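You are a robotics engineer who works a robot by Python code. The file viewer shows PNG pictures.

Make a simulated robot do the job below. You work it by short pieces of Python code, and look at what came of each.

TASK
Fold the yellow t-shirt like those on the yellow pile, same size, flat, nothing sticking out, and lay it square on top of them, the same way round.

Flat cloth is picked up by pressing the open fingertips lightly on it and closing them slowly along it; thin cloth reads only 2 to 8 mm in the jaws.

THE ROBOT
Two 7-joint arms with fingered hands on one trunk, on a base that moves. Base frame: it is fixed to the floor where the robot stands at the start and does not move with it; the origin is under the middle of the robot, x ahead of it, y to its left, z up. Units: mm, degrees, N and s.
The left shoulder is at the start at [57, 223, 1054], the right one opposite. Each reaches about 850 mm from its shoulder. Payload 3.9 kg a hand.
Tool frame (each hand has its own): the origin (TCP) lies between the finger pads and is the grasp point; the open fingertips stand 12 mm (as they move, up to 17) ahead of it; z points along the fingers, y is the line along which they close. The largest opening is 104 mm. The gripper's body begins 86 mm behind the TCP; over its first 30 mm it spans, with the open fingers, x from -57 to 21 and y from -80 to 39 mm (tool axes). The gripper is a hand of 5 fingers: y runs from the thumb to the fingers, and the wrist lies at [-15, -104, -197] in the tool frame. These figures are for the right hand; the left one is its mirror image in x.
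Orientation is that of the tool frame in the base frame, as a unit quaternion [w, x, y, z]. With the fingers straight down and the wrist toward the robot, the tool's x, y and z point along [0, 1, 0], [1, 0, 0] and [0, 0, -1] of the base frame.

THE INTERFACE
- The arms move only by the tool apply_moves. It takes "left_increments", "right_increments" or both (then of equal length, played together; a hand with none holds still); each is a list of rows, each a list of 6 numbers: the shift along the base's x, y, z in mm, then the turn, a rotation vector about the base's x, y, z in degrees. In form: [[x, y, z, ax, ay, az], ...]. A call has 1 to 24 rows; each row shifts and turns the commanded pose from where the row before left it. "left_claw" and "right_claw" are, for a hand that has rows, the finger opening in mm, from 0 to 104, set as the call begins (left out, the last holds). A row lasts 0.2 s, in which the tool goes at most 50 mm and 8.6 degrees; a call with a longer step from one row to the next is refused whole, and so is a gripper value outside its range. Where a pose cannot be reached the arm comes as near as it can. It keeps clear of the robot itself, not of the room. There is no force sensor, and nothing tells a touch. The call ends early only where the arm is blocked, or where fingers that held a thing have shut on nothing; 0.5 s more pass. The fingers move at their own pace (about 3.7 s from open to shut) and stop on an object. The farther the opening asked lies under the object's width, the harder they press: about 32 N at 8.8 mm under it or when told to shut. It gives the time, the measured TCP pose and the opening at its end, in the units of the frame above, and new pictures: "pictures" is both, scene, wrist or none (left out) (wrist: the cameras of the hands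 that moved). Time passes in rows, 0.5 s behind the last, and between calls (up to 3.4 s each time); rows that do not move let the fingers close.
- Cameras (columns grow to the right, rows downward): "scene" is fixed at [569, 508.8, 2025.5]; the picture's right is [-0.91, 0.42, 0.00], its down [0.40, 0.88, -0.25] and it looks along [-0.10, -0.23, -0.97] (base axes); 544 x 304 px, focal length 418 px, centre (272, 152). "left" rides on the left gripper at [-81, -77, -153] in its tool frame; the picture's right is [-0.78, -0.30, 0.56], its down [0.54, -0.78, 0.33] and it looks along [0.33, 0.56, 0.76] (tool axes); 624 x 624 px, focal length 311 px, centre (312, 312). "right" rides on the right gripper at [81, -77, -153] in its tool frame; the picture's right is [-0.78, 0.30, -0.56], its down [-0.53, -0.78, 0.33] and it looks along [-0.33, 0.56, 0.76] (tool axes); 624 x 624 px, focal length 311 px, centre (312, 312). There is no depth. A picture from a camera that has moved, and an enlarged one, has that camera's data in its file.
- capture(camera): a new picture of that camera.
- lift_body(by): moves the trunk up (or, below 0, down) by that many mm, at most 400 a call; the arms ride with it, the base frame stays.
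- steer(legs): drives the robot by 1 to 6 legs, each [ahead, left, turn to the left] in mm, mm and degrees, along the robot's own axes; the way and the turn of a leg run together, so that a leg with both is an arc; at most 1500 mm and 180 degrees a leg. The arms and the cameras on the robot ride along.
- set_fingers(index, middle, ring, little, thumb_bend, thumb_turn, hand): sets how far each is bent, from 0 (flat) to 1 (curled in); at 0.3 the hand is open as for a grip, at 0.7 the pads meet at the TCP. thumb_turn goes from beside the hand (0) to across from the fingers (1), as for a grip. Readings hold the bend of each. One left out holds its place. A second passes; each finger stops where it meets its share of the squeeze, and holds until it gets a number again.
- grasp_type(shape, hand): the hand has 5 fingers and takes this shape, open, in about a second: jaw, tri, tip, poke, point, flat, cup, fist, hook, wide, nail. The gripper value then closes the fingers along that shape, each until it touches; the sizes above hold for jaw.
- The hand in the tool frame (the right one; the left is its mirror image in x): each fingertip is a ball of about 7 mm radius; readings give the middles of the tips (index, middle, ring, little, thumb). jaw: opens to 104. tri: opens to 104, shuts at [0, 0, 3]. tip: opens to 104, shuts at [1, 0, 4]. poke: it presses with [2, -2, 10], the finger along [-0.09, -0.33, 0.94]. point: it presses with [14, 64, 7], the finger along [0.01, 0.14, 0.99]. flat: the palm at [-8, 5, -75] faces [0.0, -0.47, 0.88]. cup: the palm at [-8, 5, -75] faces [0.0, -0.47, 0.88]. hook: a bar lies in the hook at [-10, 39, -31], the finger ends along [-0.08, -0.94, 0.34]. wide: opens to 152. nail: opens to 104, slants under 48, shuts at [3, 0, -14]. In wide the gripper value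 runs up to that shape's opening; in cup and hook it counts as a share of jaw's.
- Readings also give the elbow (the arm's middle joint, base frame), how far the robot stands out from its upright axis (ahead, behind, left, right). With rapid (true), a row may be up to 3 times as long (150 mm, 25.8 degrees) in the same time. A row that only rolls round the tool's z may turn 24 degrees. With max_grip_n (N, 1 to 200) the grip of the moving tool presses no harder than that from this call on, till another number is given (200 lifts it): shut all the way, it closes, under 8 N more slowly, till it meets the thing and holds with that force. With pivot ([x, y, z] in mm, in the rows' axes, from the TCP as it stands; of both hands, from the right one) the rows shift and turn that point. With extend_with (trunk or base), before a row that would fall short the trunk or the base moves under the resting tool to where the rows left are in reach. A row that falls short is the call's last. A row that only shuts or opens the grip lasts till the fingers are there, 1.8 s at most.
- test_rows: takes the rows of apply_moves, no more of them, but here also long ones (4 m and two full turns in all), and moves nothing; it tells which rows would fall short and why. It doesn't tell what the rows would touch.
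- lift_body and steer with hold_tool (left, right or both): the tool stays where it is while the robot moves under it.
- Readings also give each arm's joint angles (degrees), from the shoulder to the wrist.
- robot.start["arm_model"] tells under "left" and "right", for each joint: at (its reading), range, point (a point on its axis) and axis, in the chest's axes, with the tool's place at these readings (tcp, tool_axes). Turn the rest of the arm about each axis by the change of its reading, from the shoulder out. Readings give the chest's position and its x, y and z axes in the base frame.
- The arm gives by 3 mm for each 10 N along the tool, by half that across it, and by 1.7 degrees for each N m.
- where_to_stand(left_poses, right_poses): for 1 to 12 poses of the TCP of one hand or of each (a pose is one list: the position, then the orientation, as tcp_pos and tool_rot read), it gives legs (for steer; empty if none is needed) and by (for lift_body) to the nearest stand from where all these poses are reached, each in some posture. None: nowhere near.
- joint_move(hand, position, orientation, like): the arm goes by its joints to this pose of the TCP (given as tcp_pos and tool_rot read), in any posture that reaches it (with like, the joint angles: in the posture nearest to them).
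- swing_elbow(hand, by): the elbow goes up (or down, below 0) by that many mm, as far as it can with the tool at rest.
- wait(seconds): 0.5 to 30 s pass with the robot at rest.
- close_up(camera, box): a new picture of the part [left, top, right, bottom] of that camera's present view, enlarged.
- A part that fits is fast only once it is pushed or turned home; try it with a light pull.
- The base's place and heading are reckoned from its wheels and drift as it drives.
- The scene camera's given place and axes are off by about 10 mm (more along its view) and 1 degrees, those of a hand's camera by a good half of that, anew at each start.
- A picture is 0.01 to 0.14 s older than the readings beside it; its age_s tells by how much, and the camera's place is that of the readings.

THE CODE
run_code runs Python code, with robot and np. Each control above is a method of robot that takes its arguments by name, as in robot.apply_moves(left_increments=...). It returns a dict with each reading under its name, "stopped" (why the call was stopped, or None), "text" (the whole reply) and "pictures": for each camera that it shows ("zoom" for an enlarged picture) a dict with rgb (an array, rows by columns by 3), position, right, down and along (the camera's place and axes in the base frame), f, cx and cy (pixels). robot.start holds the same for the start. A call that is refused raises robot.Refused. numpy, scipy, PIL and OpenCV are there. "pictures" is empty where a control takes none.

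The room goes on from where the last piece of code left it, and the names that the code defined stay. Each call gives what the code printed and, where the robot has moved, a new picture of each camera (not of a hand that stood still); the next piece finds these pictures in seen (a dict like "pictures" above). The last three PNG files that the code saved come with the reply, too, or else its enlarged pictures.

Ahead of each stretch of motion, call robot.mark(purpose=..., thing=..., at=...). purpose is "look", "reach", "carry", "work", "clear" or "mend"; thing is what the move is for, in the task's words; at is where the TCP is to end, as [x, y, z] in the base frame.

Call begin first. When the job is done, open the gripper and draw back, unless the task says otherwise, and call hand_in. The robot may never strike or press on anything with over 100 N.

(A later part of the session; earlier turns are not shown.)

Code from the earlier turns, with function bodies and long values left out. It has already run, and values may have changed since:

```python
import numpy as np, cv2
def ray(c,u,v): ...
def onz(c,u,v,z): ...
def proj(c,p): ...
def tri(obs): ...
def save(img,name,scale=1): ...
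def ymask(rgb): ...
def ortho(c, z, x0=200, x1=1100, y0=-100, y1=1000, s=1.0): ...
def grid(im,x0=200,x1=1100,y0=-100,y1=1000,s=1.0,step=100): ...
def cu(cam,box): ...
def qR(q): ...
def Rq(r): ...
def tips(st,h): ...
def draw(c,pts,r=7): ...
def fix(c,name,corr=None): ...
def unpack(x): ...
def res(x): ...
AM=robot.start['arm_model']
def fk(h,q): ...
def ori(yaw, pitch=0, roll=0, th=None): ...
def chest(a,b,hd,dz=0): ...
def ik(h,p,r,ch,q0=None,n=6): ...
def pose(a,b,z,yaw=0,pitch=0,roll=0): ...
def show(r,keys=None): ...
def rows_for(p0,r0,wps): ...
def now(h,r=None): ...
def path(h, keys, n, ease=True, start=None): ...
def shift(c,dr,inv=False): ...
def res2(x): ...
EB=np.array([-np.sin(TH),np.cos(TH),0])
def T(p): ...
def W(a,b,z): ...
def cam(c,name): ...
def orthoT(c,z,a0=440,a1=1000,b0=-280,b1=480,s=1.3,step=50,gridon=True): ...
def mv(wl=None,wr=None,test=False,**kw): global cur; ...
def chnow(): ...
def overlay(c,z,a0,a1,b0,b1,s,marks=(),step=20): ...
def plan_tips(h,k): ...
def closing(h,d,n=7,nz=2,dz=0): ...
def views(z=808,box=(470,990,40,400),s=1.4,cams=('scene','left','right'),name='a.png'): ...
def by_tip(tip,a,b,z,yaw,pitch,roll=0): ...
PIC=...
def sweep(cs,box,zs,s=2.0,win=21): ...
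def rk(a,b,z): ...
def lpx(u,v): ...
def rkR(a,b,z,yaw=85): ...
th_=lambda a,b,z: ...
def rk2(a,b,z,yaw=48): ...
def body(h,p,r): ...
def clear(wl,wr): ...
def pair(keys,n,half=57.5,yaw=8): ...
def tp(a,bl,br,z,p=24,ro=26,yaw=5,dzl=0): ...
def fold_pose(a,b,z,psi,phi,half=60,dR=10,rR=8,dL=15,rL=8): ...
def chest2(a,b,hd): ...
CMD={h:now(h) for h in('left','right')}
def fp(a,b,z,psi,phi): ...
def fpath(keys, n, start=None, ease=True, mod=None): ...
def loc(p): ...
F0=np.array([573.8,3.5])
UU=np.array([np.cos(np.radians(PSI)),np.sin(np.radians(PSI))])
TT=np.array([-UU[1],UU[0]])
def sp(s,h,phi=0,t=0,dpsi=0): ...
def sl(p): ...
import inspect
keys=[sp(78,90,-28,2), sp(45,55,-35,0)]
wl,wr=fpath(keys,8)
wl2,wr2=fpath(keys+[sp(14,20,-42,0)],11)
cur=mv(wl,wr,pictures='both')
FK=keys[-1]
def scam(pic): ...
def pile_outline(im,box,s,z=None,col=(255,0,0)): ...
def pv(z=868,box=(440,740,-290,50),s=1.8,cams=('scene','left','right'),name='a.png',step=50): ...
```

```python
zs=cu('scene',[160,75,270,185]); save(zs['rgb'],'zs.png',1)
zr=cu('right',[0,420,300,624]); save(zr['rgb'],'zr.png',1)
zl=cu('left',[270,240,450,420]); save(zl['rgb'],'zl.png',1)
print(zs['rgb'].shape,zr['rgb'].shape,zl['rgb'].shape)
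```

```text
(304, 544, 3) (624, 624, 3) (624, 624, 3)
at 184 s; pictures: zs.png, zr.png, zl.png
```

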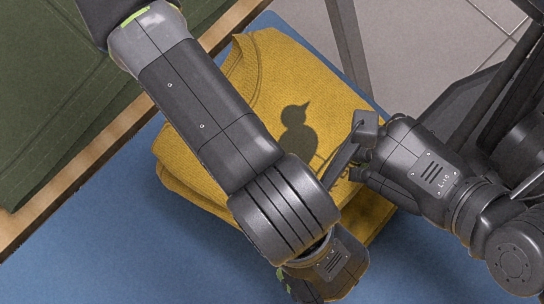

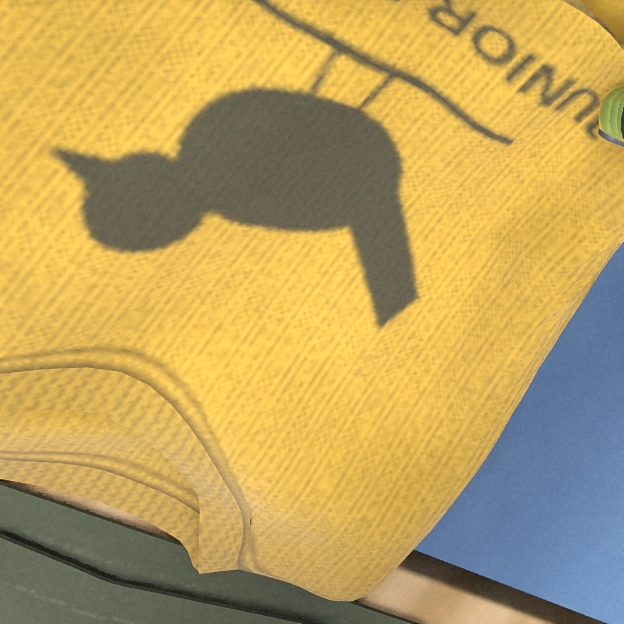

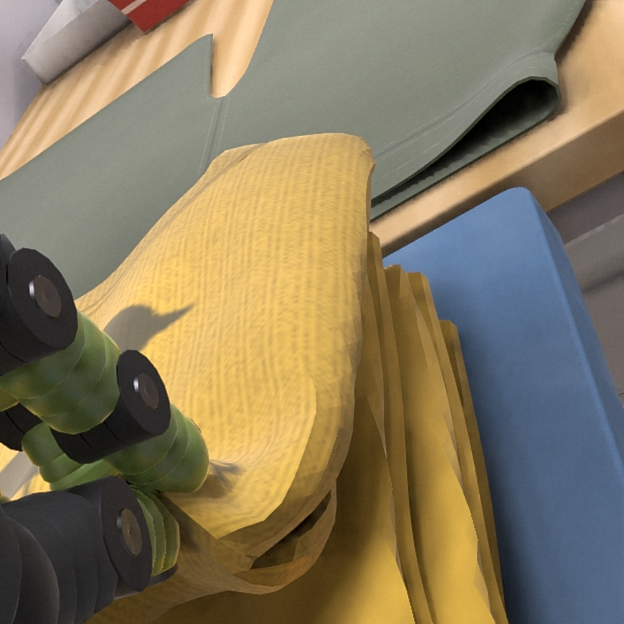

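```python
cs=scam(zs); cr=cam(zr,'right'); cl=cam(zl,'left')
for nm,obs in (('beak',[(cs,309,101),(cl,193,305),(cr,50,150)]),('beak lr',[(cl,193,305),(cr,50,150)]),
               ('near collar',[(cs,233,35),(cl,222,152)]),('near sh',[(cs,272,29),(cl,362,138)]),('far sh',[(cs,152,150),(cr,345,601)])):
    p,e=tri(obs); print(nm,sl(p),e)
for z in (865,875,885):
    print(z,'far collar',sl(onz(cr,199,573,z)),'far sh',sl(onz(cr,345,601,z)),'hem corner',sl(onz(cs,157,178,z)),sl(onz(cs,200,205,z)))
print(sl(now('left')[0]),sl(now('right')[0]))
zs2=cu('scene',[165,110,215,160]); save(zs2['rgb'],'zs2.png',2)
```

```text
beak [135.5  57.1  34.7] [array([-0.1, -0.6]), array([ 0.1, -2.2]), array([ 6.4, -2.1])]
beak lr [136.   57.3  34.6] [array([ 1.1, -3.2]), array([ 4.7, -0.9])]
near collar [246.9  63.1  29.9] [array([-0.9,  3.1]), array([ 5.3, -8.6])]
near sh [227.  102.2  11.4] [array([ 0.3, -0.8]), array([-1.7,  2.5])]
far sh [234.9 -81.6  31.9] [array([-0.1, -2.6]), array([ 9.2, -5.8])]
865 far collar [263.  -40.9  11. ] far sh [261.6 -91.2  11. ] hem corner [ 216.9 -102.3   11. ] [161.6 -97.2  11. ]
875 far collar [251.4 -38.   21. ] far sh [250.  -85.9  21. ] hem corner [ 213.  -102.9   21. ] [158.2 -97.8  21. ]
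885 far collar [239.8 -35.1  31. ] far sh [238.5 -80.5  31. ] hem corner [ 209.2 -103.5   31. ] [154.8 -98.5  31. ]
[43.6 60.7 54.1] [ 43.2 -61.5  54.5]
at 184 s; pictures: zs2.png
```

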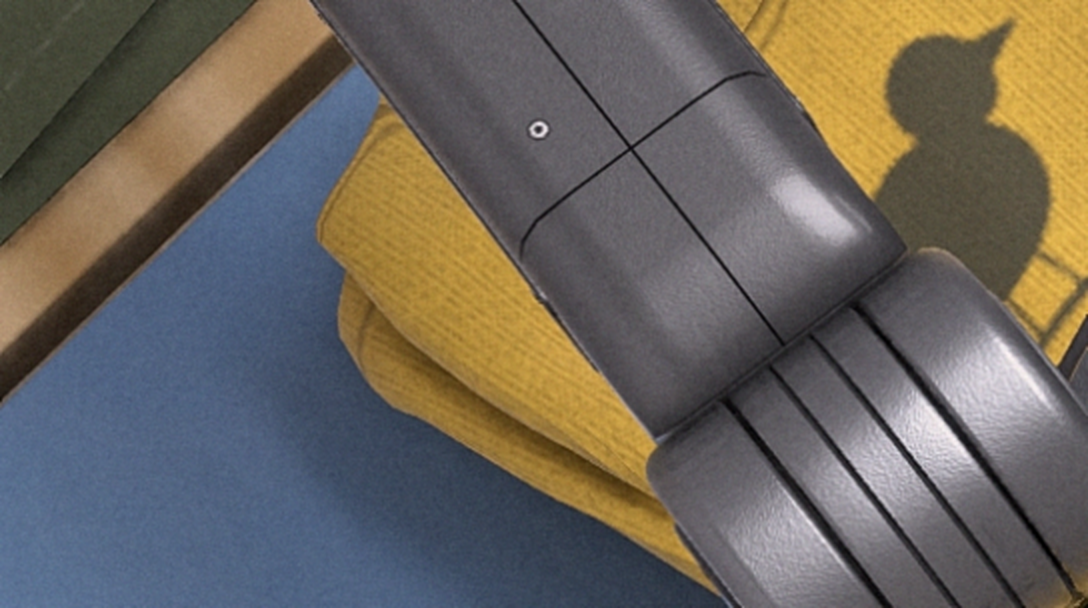

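```python
keys=[sp(16,20,-42,0)]
wl,wr=fpath(keys,5)
r=mv(wl,wr,test=True)
cur=mv(wl,wr,pictures='both'); FK=keys[-1]
PIC.update(cur['pictures'])
pv(z=875)
zs=cu('scene',[165,80,265,185]); save(zs['rgb'],'zs.png',2)
```

```text
every row is in reach
t 185.9 stopped None
left T [512.7 -17.9 878.7] err [-2.   0.7  4.7] rot [-0.2 -0.2 -0.1] gap 0.0 q [ 39.  43. -93. 119.   3.   2.  34.] elbow [ 462.  481. 1035.]
   tips [[-6.1, 1.0, 4.8], [10.1, 7.6, 6.5], [28.4, 1.1, 0.3], [42.0, 2.5, -12.0], [4.2, -7.1, 2.7]] bend [0.71, 0.69, 0.71, 0.72, 0.7, 1.0]
right T [636.   -3.3 876.3] err [-0.1  2.9  2.3] rot [-0.1 -0.2  0. ] gap 0.0 q [ 68.  16. -90. 101.  66. -93. -11.] elbow [ 600. -247. 1110.]
   tips [[5.8, 6.7, 5.0], [-12.2, 2.4, 3.4], [-27.0, -0.4, 0.9], [-42.1, 2.3, -11.8], [5.7, -10.0, 3.3]] bend [0.66, 0.72, 0.72, 0.72, 0.7, 0.99]
at 186 s; pictures: scene, right, left, a.png, zs.png
```

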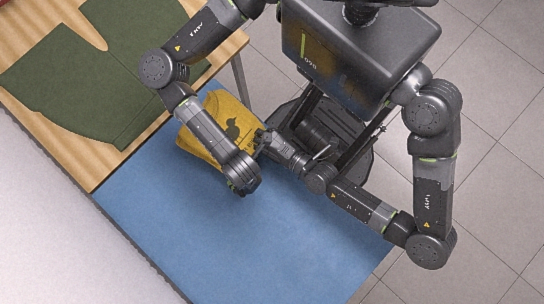

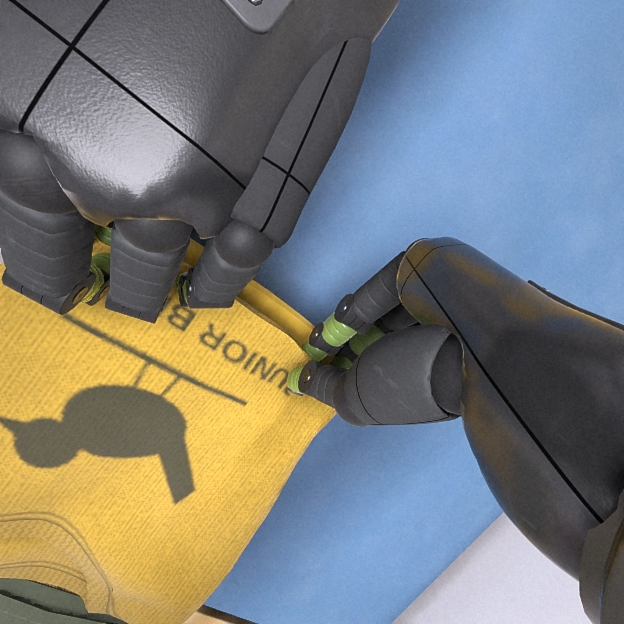

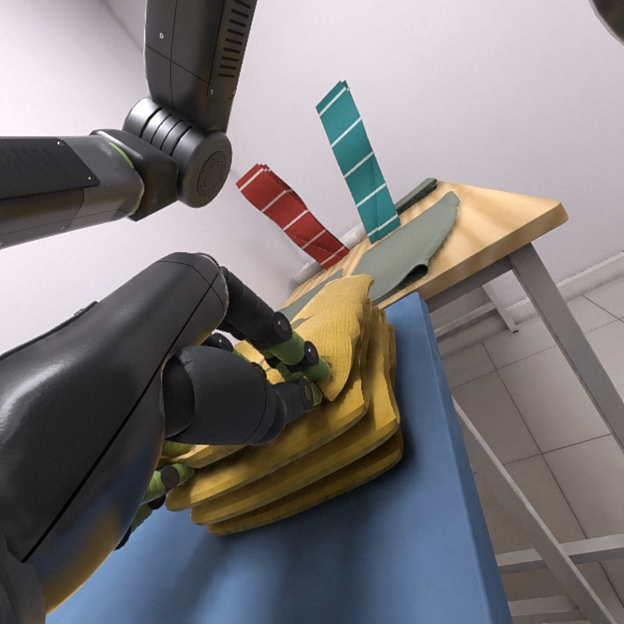

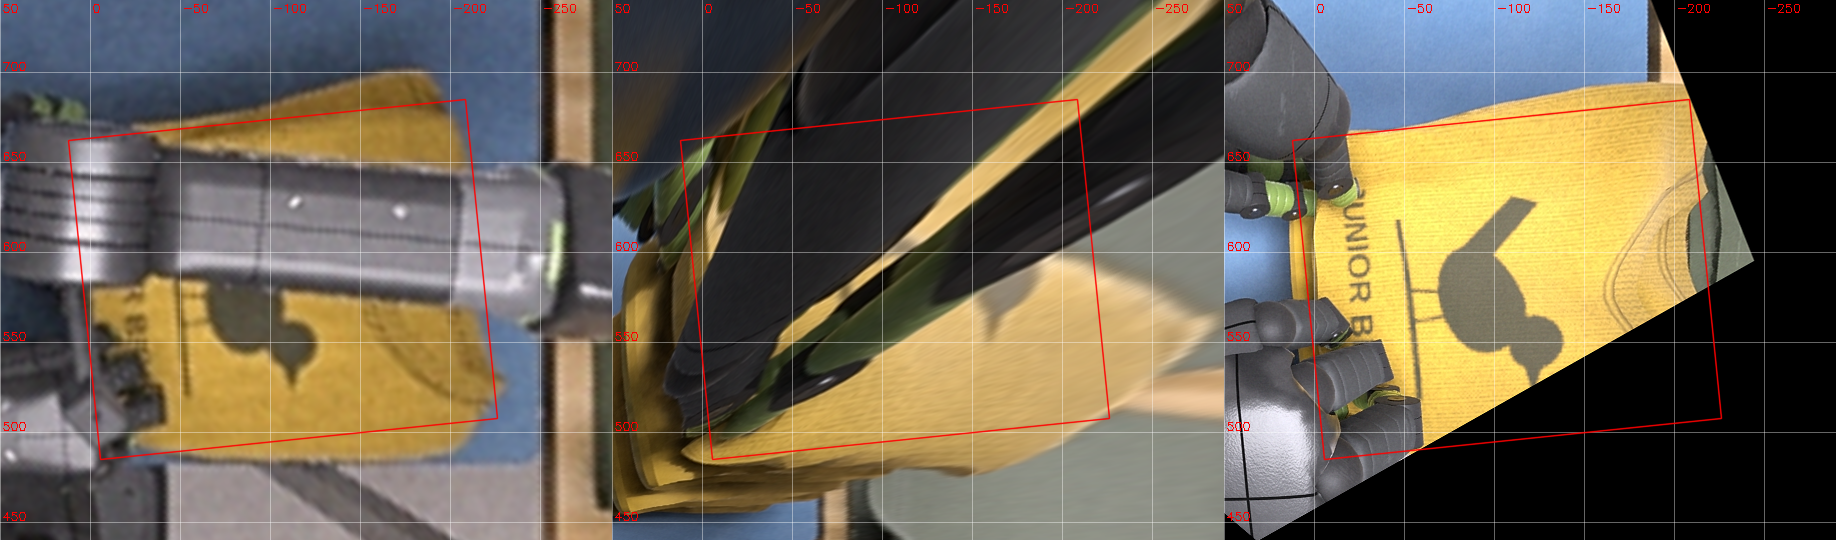

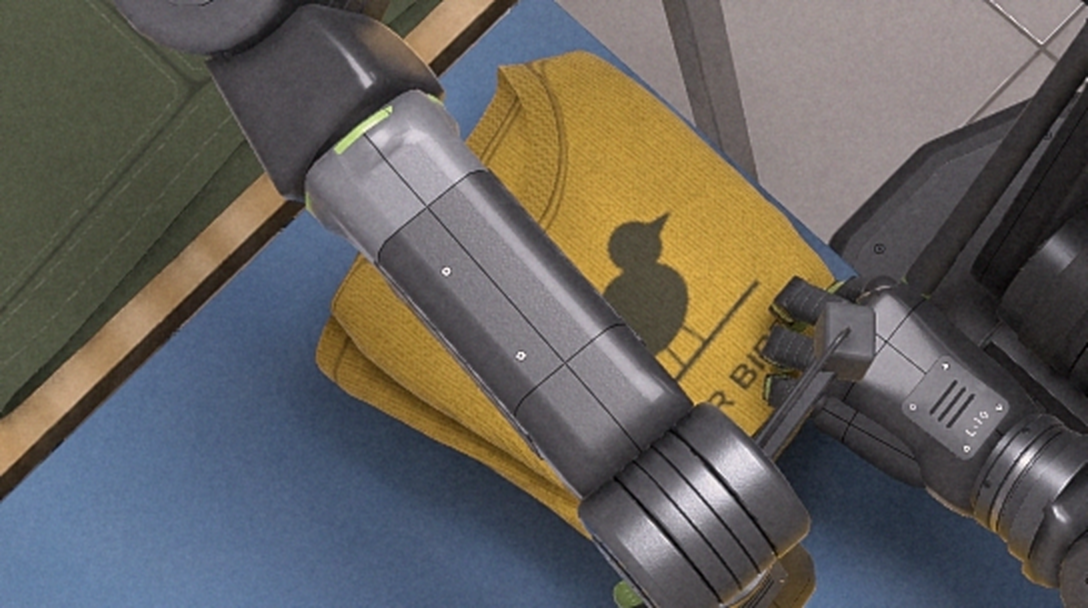

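```python
cs=scam(zs)
print('hem far edge',[sl(onz(cs,u/2,v/2,860)) for u,v in ((317,362),(350,396),(470,455),(573,527),(330,320))])
print('print far edge',[sl(onz(cs,u/2,v/2,878)) for u,v in ((332,303),(370,362),(470,428),(550,485))])
print('print near edge',[sl(onz(cs,u/2,v/2,870)) for u,v in ((585,53),(660,100),(720,150),(780,210),(835,280))])
print('collar',sl(onz(cs,499/2,67/2,884)))
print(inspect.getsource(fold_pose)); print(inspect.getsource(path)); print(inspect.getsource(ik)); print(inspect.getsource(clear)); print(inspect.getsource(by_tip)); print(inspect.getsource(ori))
print([k for k in cur.keys()])
print(cur['text'])
```

```text
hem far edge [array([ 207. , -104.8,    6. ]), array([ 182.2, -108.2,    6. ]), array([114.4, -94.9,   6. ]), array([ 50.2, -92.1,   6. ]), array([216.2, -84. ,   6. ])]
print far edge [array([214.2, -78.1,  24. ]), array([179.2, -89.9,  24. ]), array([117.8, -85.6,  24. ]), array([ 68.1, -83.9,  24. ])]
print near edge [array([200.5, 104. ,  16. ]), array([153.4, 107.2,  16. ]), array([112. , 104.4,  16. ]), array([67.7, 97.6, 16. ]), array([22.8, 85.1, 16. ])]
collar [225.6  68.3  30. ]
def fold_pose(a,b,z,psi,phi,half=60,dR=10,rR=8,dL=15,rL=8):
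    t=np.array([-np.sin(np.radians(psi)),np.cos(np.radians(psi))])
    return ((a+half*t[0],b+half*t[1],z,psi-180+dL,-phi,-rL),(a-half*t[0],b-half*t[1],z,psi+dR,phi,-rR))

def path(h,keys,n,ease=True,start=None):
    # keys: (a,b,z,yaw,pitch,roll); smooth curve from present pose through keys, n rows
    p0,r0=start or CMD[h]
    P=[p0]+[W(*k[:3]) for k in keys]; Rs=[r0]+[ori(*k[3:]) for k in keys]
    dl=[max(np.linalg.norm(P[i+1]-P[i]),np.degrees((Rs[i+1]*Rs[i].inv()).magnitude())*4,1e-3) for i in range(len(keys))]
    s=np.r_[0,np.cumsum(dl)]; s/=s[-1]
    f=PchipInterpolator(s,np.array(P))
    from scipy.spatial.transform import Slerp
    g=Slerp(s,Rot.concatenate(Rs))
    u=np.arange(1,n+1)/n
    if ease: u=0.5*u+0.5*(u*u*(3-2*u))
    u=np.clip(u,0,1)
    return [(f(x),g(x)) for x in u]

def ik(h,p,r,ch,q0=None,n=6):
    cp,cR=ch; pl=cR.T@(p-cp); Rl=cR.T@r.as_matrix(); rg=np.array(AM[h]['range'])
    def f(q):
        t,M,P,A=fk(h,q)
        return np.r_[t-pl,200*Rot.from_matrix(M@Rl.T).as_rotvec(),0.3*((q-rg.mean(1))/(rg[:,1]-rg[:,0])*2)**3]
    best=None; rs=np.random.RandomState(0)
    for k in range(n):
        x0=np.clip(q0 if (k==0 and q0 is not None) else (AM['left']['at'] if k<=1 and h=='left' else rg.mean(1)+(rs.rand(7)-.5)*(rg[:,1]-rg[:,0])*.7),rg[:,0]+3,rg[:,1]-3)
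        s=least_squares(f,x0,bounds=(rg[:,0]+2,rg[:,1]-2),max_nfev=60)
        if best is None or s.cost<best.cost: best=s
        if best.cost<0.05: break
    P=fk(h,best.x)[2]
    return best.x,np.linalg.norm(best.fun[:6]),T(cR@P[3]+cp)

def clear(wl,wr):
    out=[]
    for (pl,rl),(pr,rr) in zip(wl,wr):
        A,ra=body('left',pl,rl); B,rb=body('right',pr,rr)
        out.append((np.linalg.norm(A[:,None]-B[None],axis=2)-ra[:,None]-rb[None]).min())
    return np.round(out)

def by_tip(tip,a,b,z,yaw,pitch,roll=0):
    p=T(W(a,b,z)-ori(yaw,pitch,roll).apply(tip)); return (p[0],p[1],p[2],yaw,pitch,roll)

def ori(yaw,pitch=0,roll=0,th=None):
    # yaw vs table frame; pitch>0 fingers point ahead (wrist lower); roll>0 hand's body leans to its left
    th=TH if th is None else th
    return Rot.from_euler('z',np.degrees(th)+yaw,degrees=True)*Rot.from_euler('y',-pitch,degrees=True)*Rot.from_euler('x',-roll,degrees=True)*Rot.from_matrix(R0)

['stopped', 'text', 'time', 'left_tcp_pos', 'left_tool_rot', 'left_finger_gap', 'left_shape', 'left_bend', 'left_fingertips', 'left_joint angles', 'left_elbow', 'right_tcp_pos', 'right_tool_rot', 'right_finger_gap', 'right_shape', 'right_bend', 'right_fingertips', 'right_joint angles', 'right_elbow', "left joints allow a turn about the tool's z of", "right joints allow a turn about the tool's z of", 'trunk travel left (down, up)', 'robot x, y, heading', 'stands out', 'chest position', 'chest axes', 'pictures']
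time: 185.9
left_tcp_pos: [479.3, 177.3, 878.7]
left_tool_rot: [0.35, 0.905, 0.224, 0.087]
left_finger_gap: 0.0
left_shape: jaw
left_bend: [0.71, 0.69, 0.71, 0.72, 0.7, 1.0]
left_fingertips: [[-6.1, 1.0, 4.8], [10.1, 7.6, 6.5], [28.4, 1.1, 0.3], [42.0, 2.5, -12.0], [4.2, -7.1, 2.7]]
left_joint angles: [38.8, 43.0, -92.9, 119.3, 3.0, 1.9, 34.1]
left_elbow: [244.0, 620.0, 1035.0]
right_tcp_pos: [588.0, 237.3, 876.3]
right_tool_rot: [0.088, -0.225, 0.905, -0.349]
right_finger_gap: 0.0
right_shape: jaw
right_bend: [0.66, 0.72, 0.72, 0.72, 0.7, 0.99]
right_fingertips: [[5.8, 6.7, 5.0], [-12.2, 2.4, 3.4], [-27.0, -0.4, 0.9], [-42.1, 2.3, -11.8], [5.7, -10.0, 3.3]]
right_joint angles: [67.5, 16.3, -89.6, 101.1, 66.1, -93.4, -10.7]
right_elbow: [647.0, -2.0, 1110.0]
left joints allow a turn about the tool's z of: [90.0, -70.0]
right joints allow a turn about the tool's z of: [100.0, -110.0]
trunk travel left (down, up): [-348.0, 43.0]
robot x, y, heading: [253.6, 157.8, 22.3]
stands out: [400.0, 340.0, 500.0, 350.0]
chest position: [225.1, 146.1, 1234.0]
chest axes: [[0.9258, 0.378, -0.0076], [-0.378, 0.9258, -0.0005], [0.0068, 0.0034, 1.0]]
at 186 s; pictures: none, as the robot has not moved
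```

```python
def st(s,t,h,yaw,pitch,roll=0):
    p=F0-s*UU+t*TT; return (p[0],p[1],854+h,yaw,pitch,roll)
ch=chnow() if chnow.__code__.co_argcount==0 else chnow(cur)
print(np.array(AM['right']['range']))
q0=np.array(cur['right_joint angles'])
for yaw in (75,96,115):
    for pitch in (35,48):
        for t in (104,76):
            k=st(192,t,24,yaw,pitch)
            q,e,el=ik('right',W(*k[:3]),ori(*k[3:]),ch,q0)
            print(yaw,pitch,t,np.round(q),round(e,1),np.round(el))
```

```text
[[ -66.  170.]
 [ -23.  147.]
 [-147.  147.]
 [   2.  144.]
 [-164.  164.]
 [-115.  115.]
 [-172.  172.]]
75 35 104 [  4.  92. -63. 117.   6.  42.  28.] 0.0 [ 314. -504. 1226.]
75 35 76 [  6.  89. -60. 114.   1.  41.  37.] 0.0 [ 317. -503. 1209.]
75 48 104 [  2.  85. -64. 107.  11.  58.  23.] 0.0 [ 315. -501. 1189.]
75 48 76 [  4.  83. -61. 105.   8.  57.  29.] 0.0 [ 318. -499. 1175.]
96 35 104 [   4.   83.  -49.  109.  155.  -59. -125.] 0.0 [ 322. -499. 1178.]
96 35 76 [  15.   79.  -56.  105.  153.  -61. -121.] 0.0 [ 335. -495. 1162.]
96 48 104 [ -13.   70.  -27.   98.  154.  -75. -125.] 0.0 [ 294. -481. 1113.]
96 48 76 [  -4.   68.  -33.   95.  153.  -76. -122.] 0.0 [ 312. -476. 1100.]
115 35 104 [  25.   74.  -62.  102.  142.  -76. -118.] 0.0 [ 358. -487. 1141.]
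115 35 76 [  27.   70.  -60.   98.  141.  -79. -115.] 0.0 [ 372. -478. 1124.]
115 48 104 [  21.   68.  -60.   91.  150.  -88. -124.] 0.0 [ 364. -474. 1109.]
115 48 76 [  26.   65.  -61.   87.  150.  -90. -122.] 0.0 [ 381. -465. 1097.]
at 186 s; pictures: none, as the robot has not moved
```

```python
keysA=[sp(16,25,-42,0,-5.5)]
wlA,wrA=fpath(keysA,3)
print(clear(wlA,wrA)); r=mv(wlA,wrA,test=True)
print(sl(wlA[-1][0]),sl(wrA[-1][0]))
wB1=path('right',[st(9,-62,34,90.3,-42)],5,start=wrA[-1])
wB2=path('right',[st(-2,-66,70,91,-33),st(60,-45,120,94,-12),st(190,50,115,99,22),st(255,100,62,100,45)],18,start=wB1[-1])
wB=wB1+wB2
print(clear([wlA[-1]]*len(wB),wB))
rows=np.array(rows_for(*wrA[-1],wB)); print(np.round(np.linalg.norm(rows[:,:3],axis=1)),np.round(np.linalg.norm(rows[:,3:],axis=1),1))
wC=path('right',[st(192,104,24,100,45),st(192,76,34,106,45)],2,ease=False,start=wB[-1])
r=mv(None,[wrA[-1],wB1[-1]]+wB2+wC,test=True)
```

```text
[39. 39. 39.]
every row is in reach
[10.2 60.7 25. ] [ 21.8 -60.7  25. ]
[ 39.  39.  40.  40.  41.  44.  49.  47.  47.  48.  44.  44.  49.  63.
  83. 106. 129. 145. 157. 168. 178. 187. 194.]
[ 2.  4.  4.  4.  2. 14. 15. 15. 20. 26. 26. 23. 25. 27. 28. 27. 25. 22.
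 21. 21. 19. 17. 13.] [0.  0.  0.  0.  0.  2.9 3.7 4.4 5.1 5.6 6.  5.7 5.6 5.6 5.6 5.6 5.4 5.3
 5.3 4.8 4.3 3.6 2.9]
every row is in reach
at 186 s; pictures: scene
```

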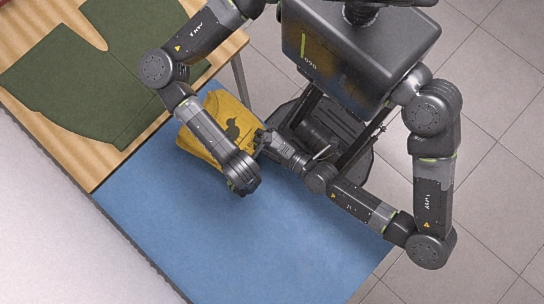

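```python
robot.mark(purpose='carry',thing='yellow t-shirt',at=[float(x) for x in np.round(wlA[-1][0])])
cur=mv(wlA,wrA,pictures='both'); FK=keysA[-1]
PIC.update(cur['pictures'])
pv(z=875)
zs=cu('scene',[165,80,265,185]); save(zs['rgb'],'zs.png',2)
```

```text
t 187.1 stopped None
left T [514.2 -11.2 880.9] err [-0.2  1.6  1.9] rot [-0.2 -0.   0.1] gap 0.0 q [  48.   43. -100.  118.    4.    8.   37.] elbow [ 488.  481. 1059.]
   tips [[-6.1, 1.0, 4.8], [10.1, 7.6, 6.5], [28.4, 1.1, 0.3], [42.0, 2.5, -12.0], [4.2, -7.1, 2.7]] bend [0.71, 0.69, 0.71, 0.72, 0.7, 1.0]
right T [636.7  -9.6 879.6] err [0.3 2.5 0.6] rot [ 0.2 -0.3 -0.1] gap 0.0 q [ 67.  18. -88. 102.  66. -94.  -6.] elbow [ 599. -254. 1109.]
   tips [[6.0, 7.6, 4.9], [-12.2, 2.4, 3.4], [-27.0, -0.4, 0.9], [-42.1, 2.3, -11.8], [6.2, -8.8, 3.8]] bend [0.66, 0.72, 0.72, 0.72, 0.7, 0.99]
at 187 s; pictures: scene, right, left, a.png, zs.png
```

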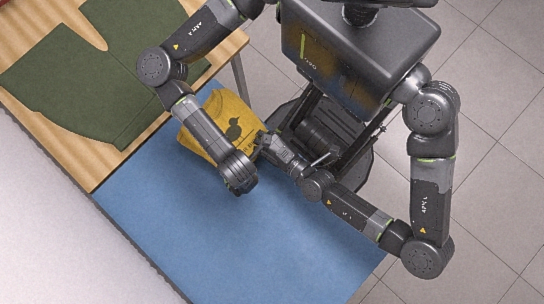

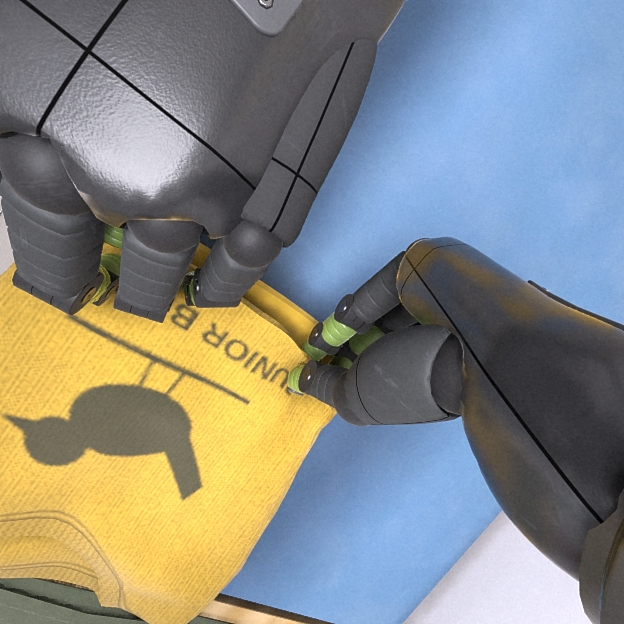

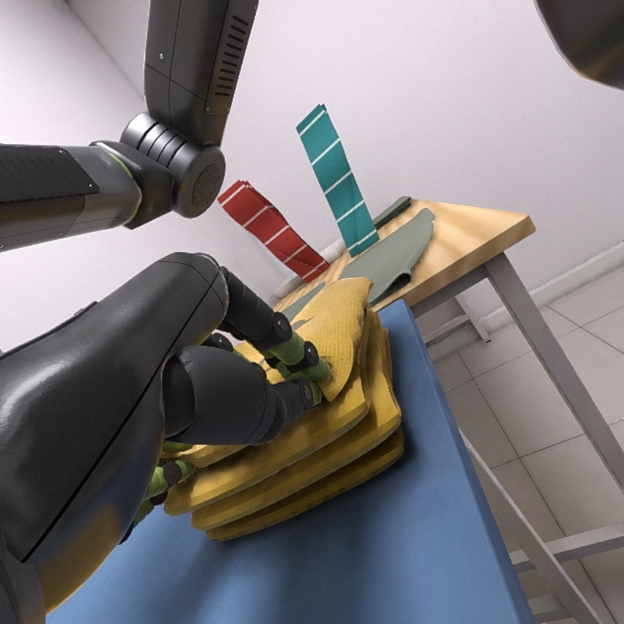

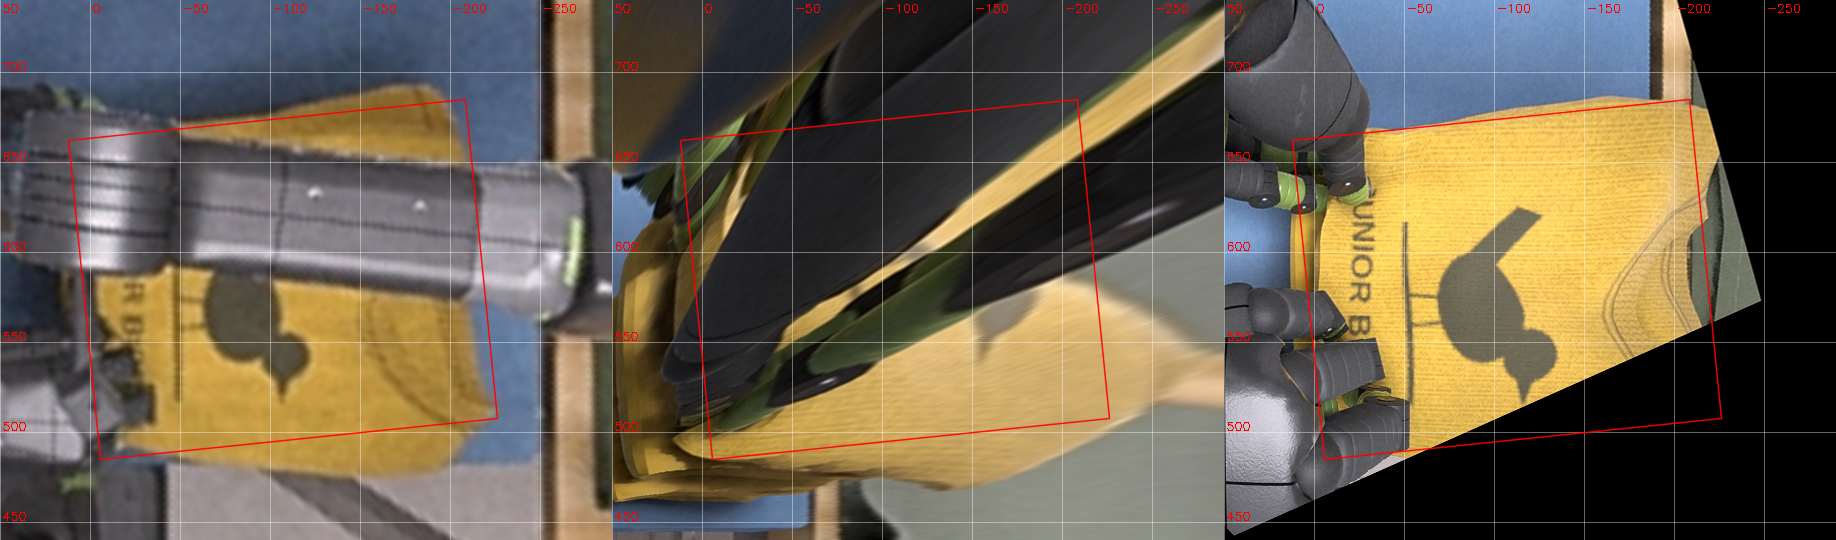

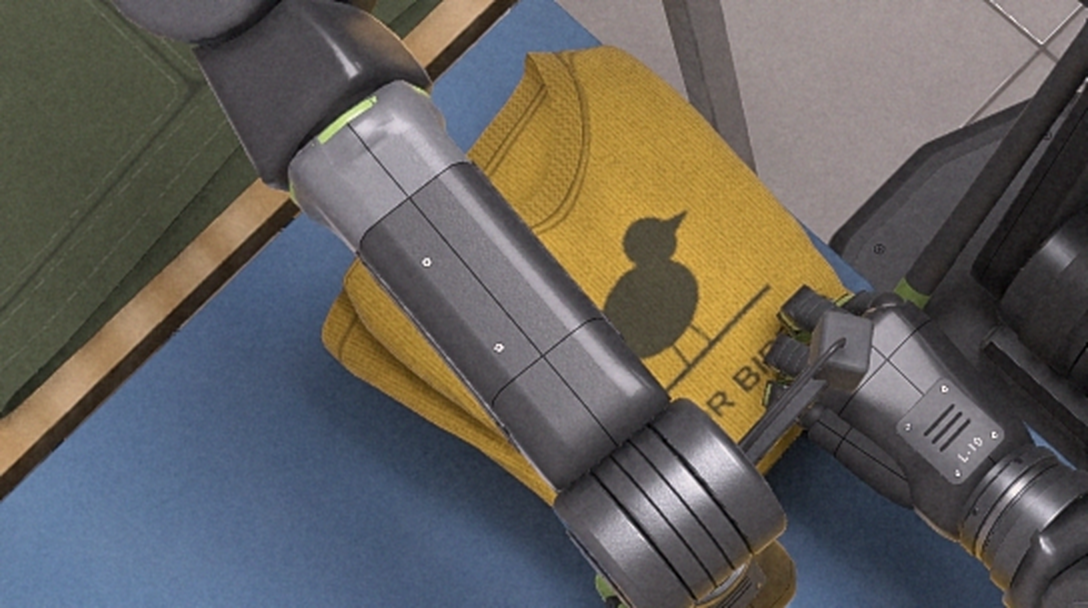

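```python
keysA=[sp(16,25,-42,0,-8.5)]
wlA,wrA=fpath(keysA,2)
r=mv(wlA,wrA,test=True)
cur=mv(wlA,wrA,pictures='both'); FK=keysA[-1]
PIC.update(cur['pictures'])
pv(z=875)
zs=cu('scene',[165,80,265,185]); save(zs['rgb'],'zs.png',2)
print(sl(CMD['left'][0]),sl(CMD['right'][0]))
```

```text
every row is in reach
t 188.0 stopped None
left T [514.4  -8.7 880.7] err [-0.1  0.8  1.7] rot [-0.2 -0.1  0.2] gap 0.0 q [  52.   42. -104.  116.    4.   11.   38.] elbow [ 501.  479. 1071.]
   tips [[-6.1, 1.0, 4.8], [10.1, 7.6, 6.5], [28.4, 1.1, 0.3], [42.0, 2.5, -12.0], [4.2, -7.1, 2.7]] bend [0.71, 0.69, 0.71, 0.72, 0.7, 1.0]
right T [636.4 -12.8 879.1] err [0.  2.5 0.1] rot [ 0.1 -0.1  0.1] gap 0.0 q [ 67.  18. -88. 102.  66. -94.  -4.] elbow [ 597. -258. 1108.]
   tips [[6.0, 7.6, 4.9], [-12.2, 2.4, 3.4], [-27.0, -0.4, 0.9], [-42.1, 2.3, -11.8], [6.2, -8.8, 3.8]] bend [0.66, 0.72, 0.72, 0.72, 0.7, 0.99]
[ 7.  60.3 25. ] [ 25.  -60.3  25. ]
at 188 s; pictures: scene, right, left, a.png, zs.png
```

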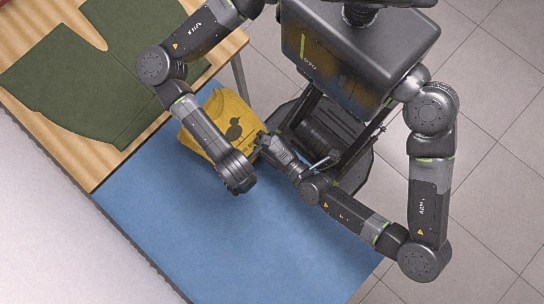

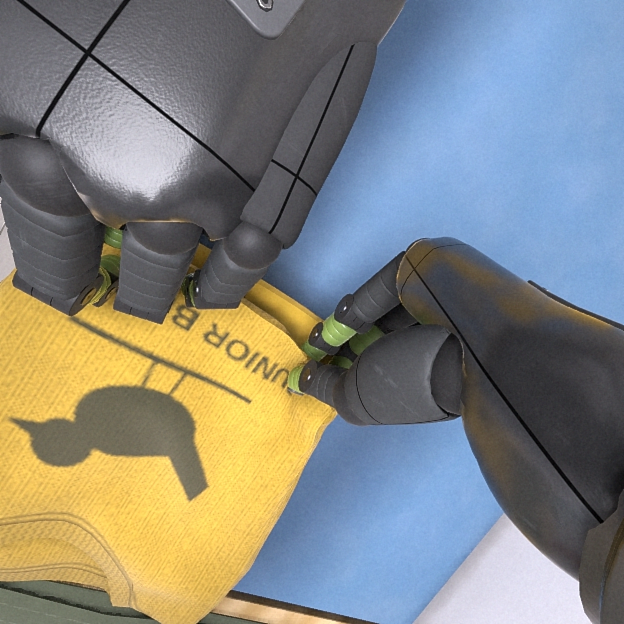

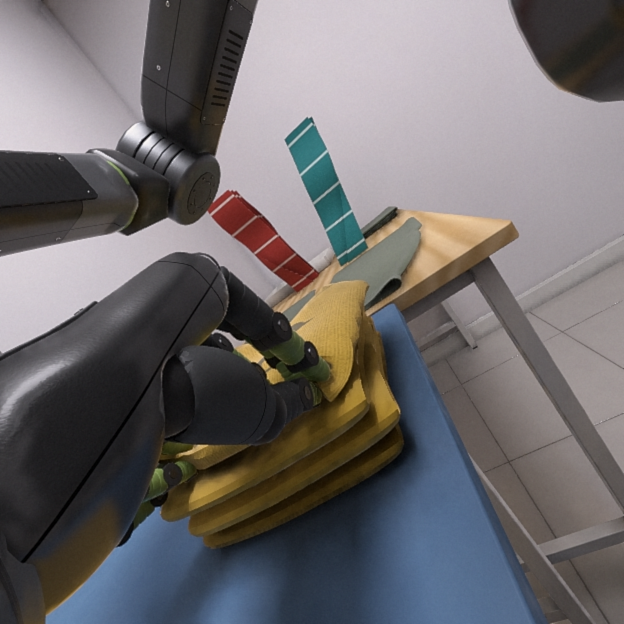

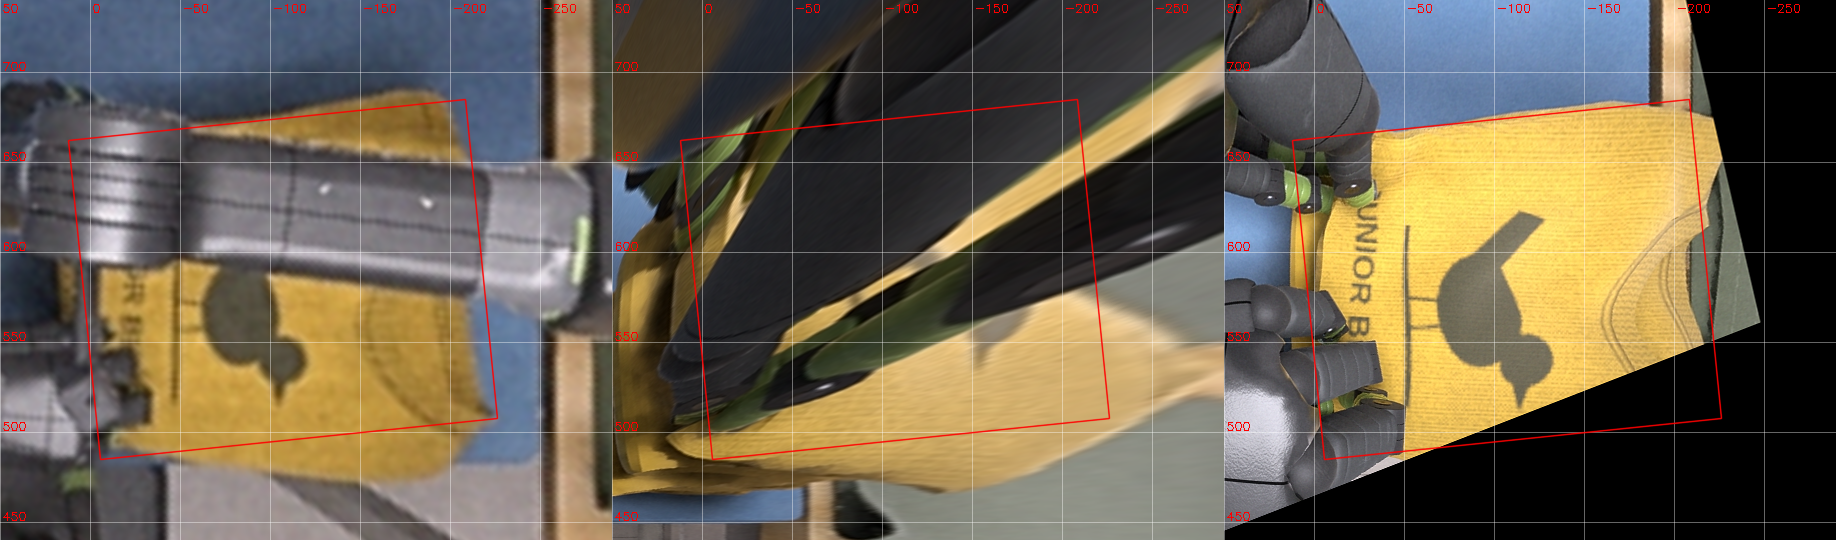

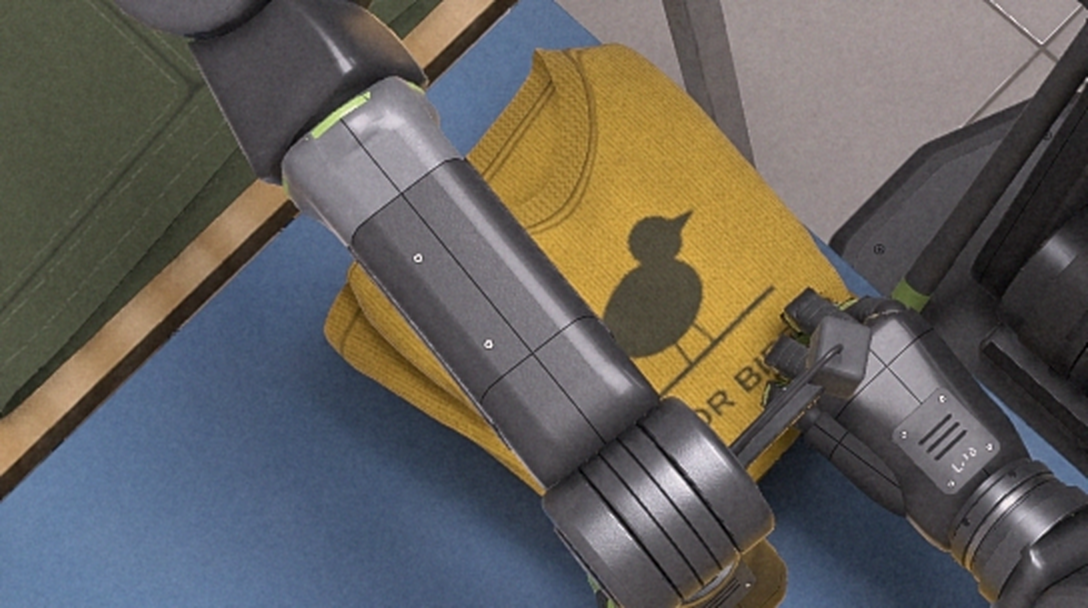

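```python
wB1=path('right',[st(11,-62,34,87.3,-42)],6)
wB2=path('right',[st(-2,-66,70,89,-33),st(60,-45,120,93,-12),st(190,50,115,99,22),st(255,104,62,100,45)],17,start=wB1[-1])
wB=wB1+wB2
print(clear([CMD['left']]*len(wB),wB))
r=mv(None,wB,test=True)
robot.mark(purpose='reach',thing='near shoulder of the yellow t-shirt',at=[float(x) for x in np.round(wB[-1][0])])
cur=mv(None,wB[:9],right_claw=38,pictures='both')
PIC.update(cur['pictures'])
zs=cu('scene',[165,80,265,185]); save(zs['rgb'],'zs.png',2)
```

```text
[ 39.  39.  39.  40.  40.  41.  43.  47.  45.  46.  47.  44.  46.  56.
  75.  98. 123. 144. 158. 170. 181. 190. 199.]
every row is in reach
t 191.0 stopped None
right T [638.9  10.6 931.9] err [-0.1  0.5 -0.8] rot [-0.1 -0.  -0.1] gap 40.2 q [ 68.  22. -80. 107.  72. -91.  -7.] elbow [ 597. -276. 1121.]
   tips [[6.5, 26.1, 3.8], [-11.4, 27.3, 4.5], [-27.0, 26.0, 0.7], [-43.3, 28.4, -12.0], [0.0, -26.4, 3.7]] bend [0.55, 0.55, 0.56, 0.55, 0.55, 1.0]
at 191 s; pictures: scene, right, zs.png
```

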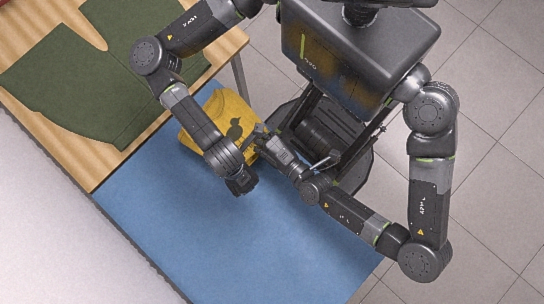

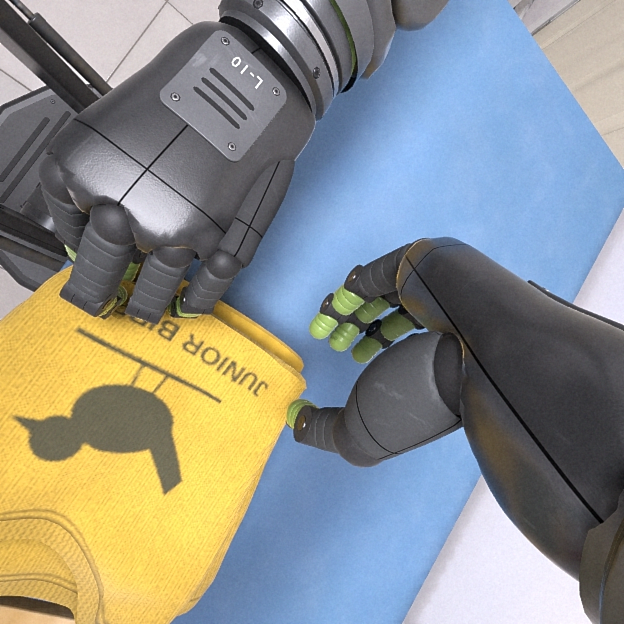

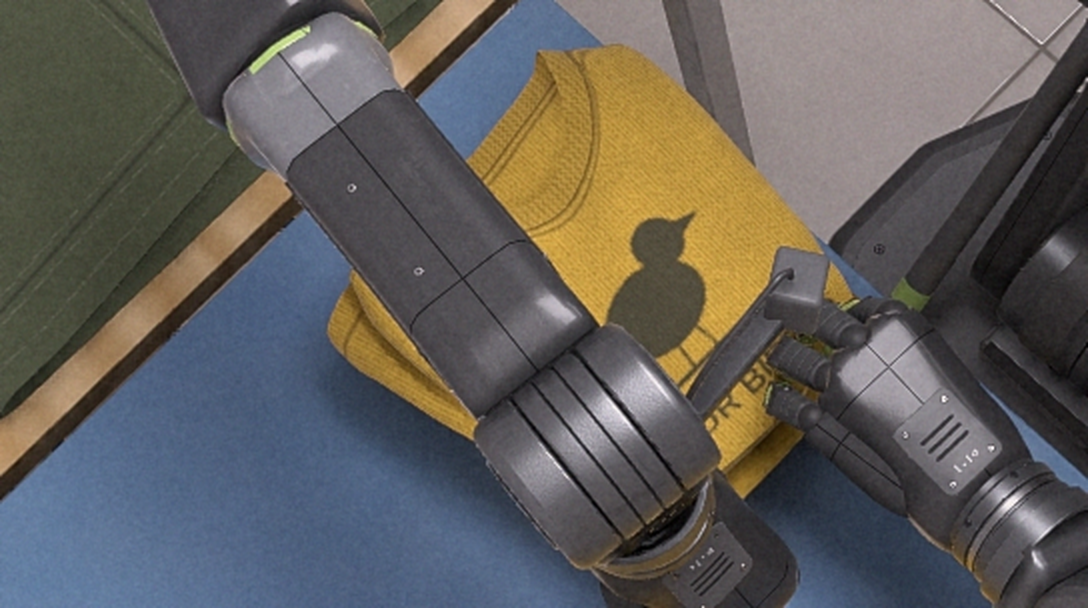

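```python
R9=PIC['right']
cur=mv(None,wB[9:19],pictures='both'); R19=cur['pictures']['right']; save(R19['rgb'],'r19.png',1)
cur=mv(None,wB[19:],pictures='both')
PIC.update(cur['pictures'])
box=(440,740,-290,50)
save(np.hstack([pile_outline(orthoT(c,875,*box,1.8,50),box,1.8) for c in (scam(PIC['scene']),cam(R19,'right'),cam(PIC['right'],'right'))]),'a.png')
zs=cu('scene',[165,80,265,185]); save(zs['rgb'],'zs.png',2)
```

```text
t 194.0 stopped None
right T [ 530.  -211.2  961.7] err [ 0.   0.  -0.5] rot [ 0.   0.2 -0. ] gap 40.2 q [  29.   89.  -57.  114.  150.  -64. -107.] elbow [ 327. -502. 1219.]
   tips [[6.5, 26.1, 3.8], [-11.4, 27.3, 4.5], [-27.0, 26.0, 0.7], [-43.3, 28.4, -12.0], [0.0, -26.4, 3.7]] bend [0.55, 0.55, 0.56, 0.55, 0.55, 1.0]
t 195.3 stopped None
right T [ 496.  -260.2  915.3] err [-0.1  0.5 -0.7] rot [ 0.  -0.1 -0.1] gap 40.2 q [  10.   84.  -53.   95.  163.  -82. -131.] elbow [ 327. -499. 1186.]
   tips [[6.5, 26.1, 3.8], [-11.4, 27.3, 4.5], [-27.0, 26.0, 0.7], [-43.3, 28.4, -12.0], [0.0, -26.4, 3.7]] bend [0.55, 0.55, 0.56, 0.55, 0.55, 1.0]
at 195 s; pictures: scene, right, r19.png, a.png, zs.png
```

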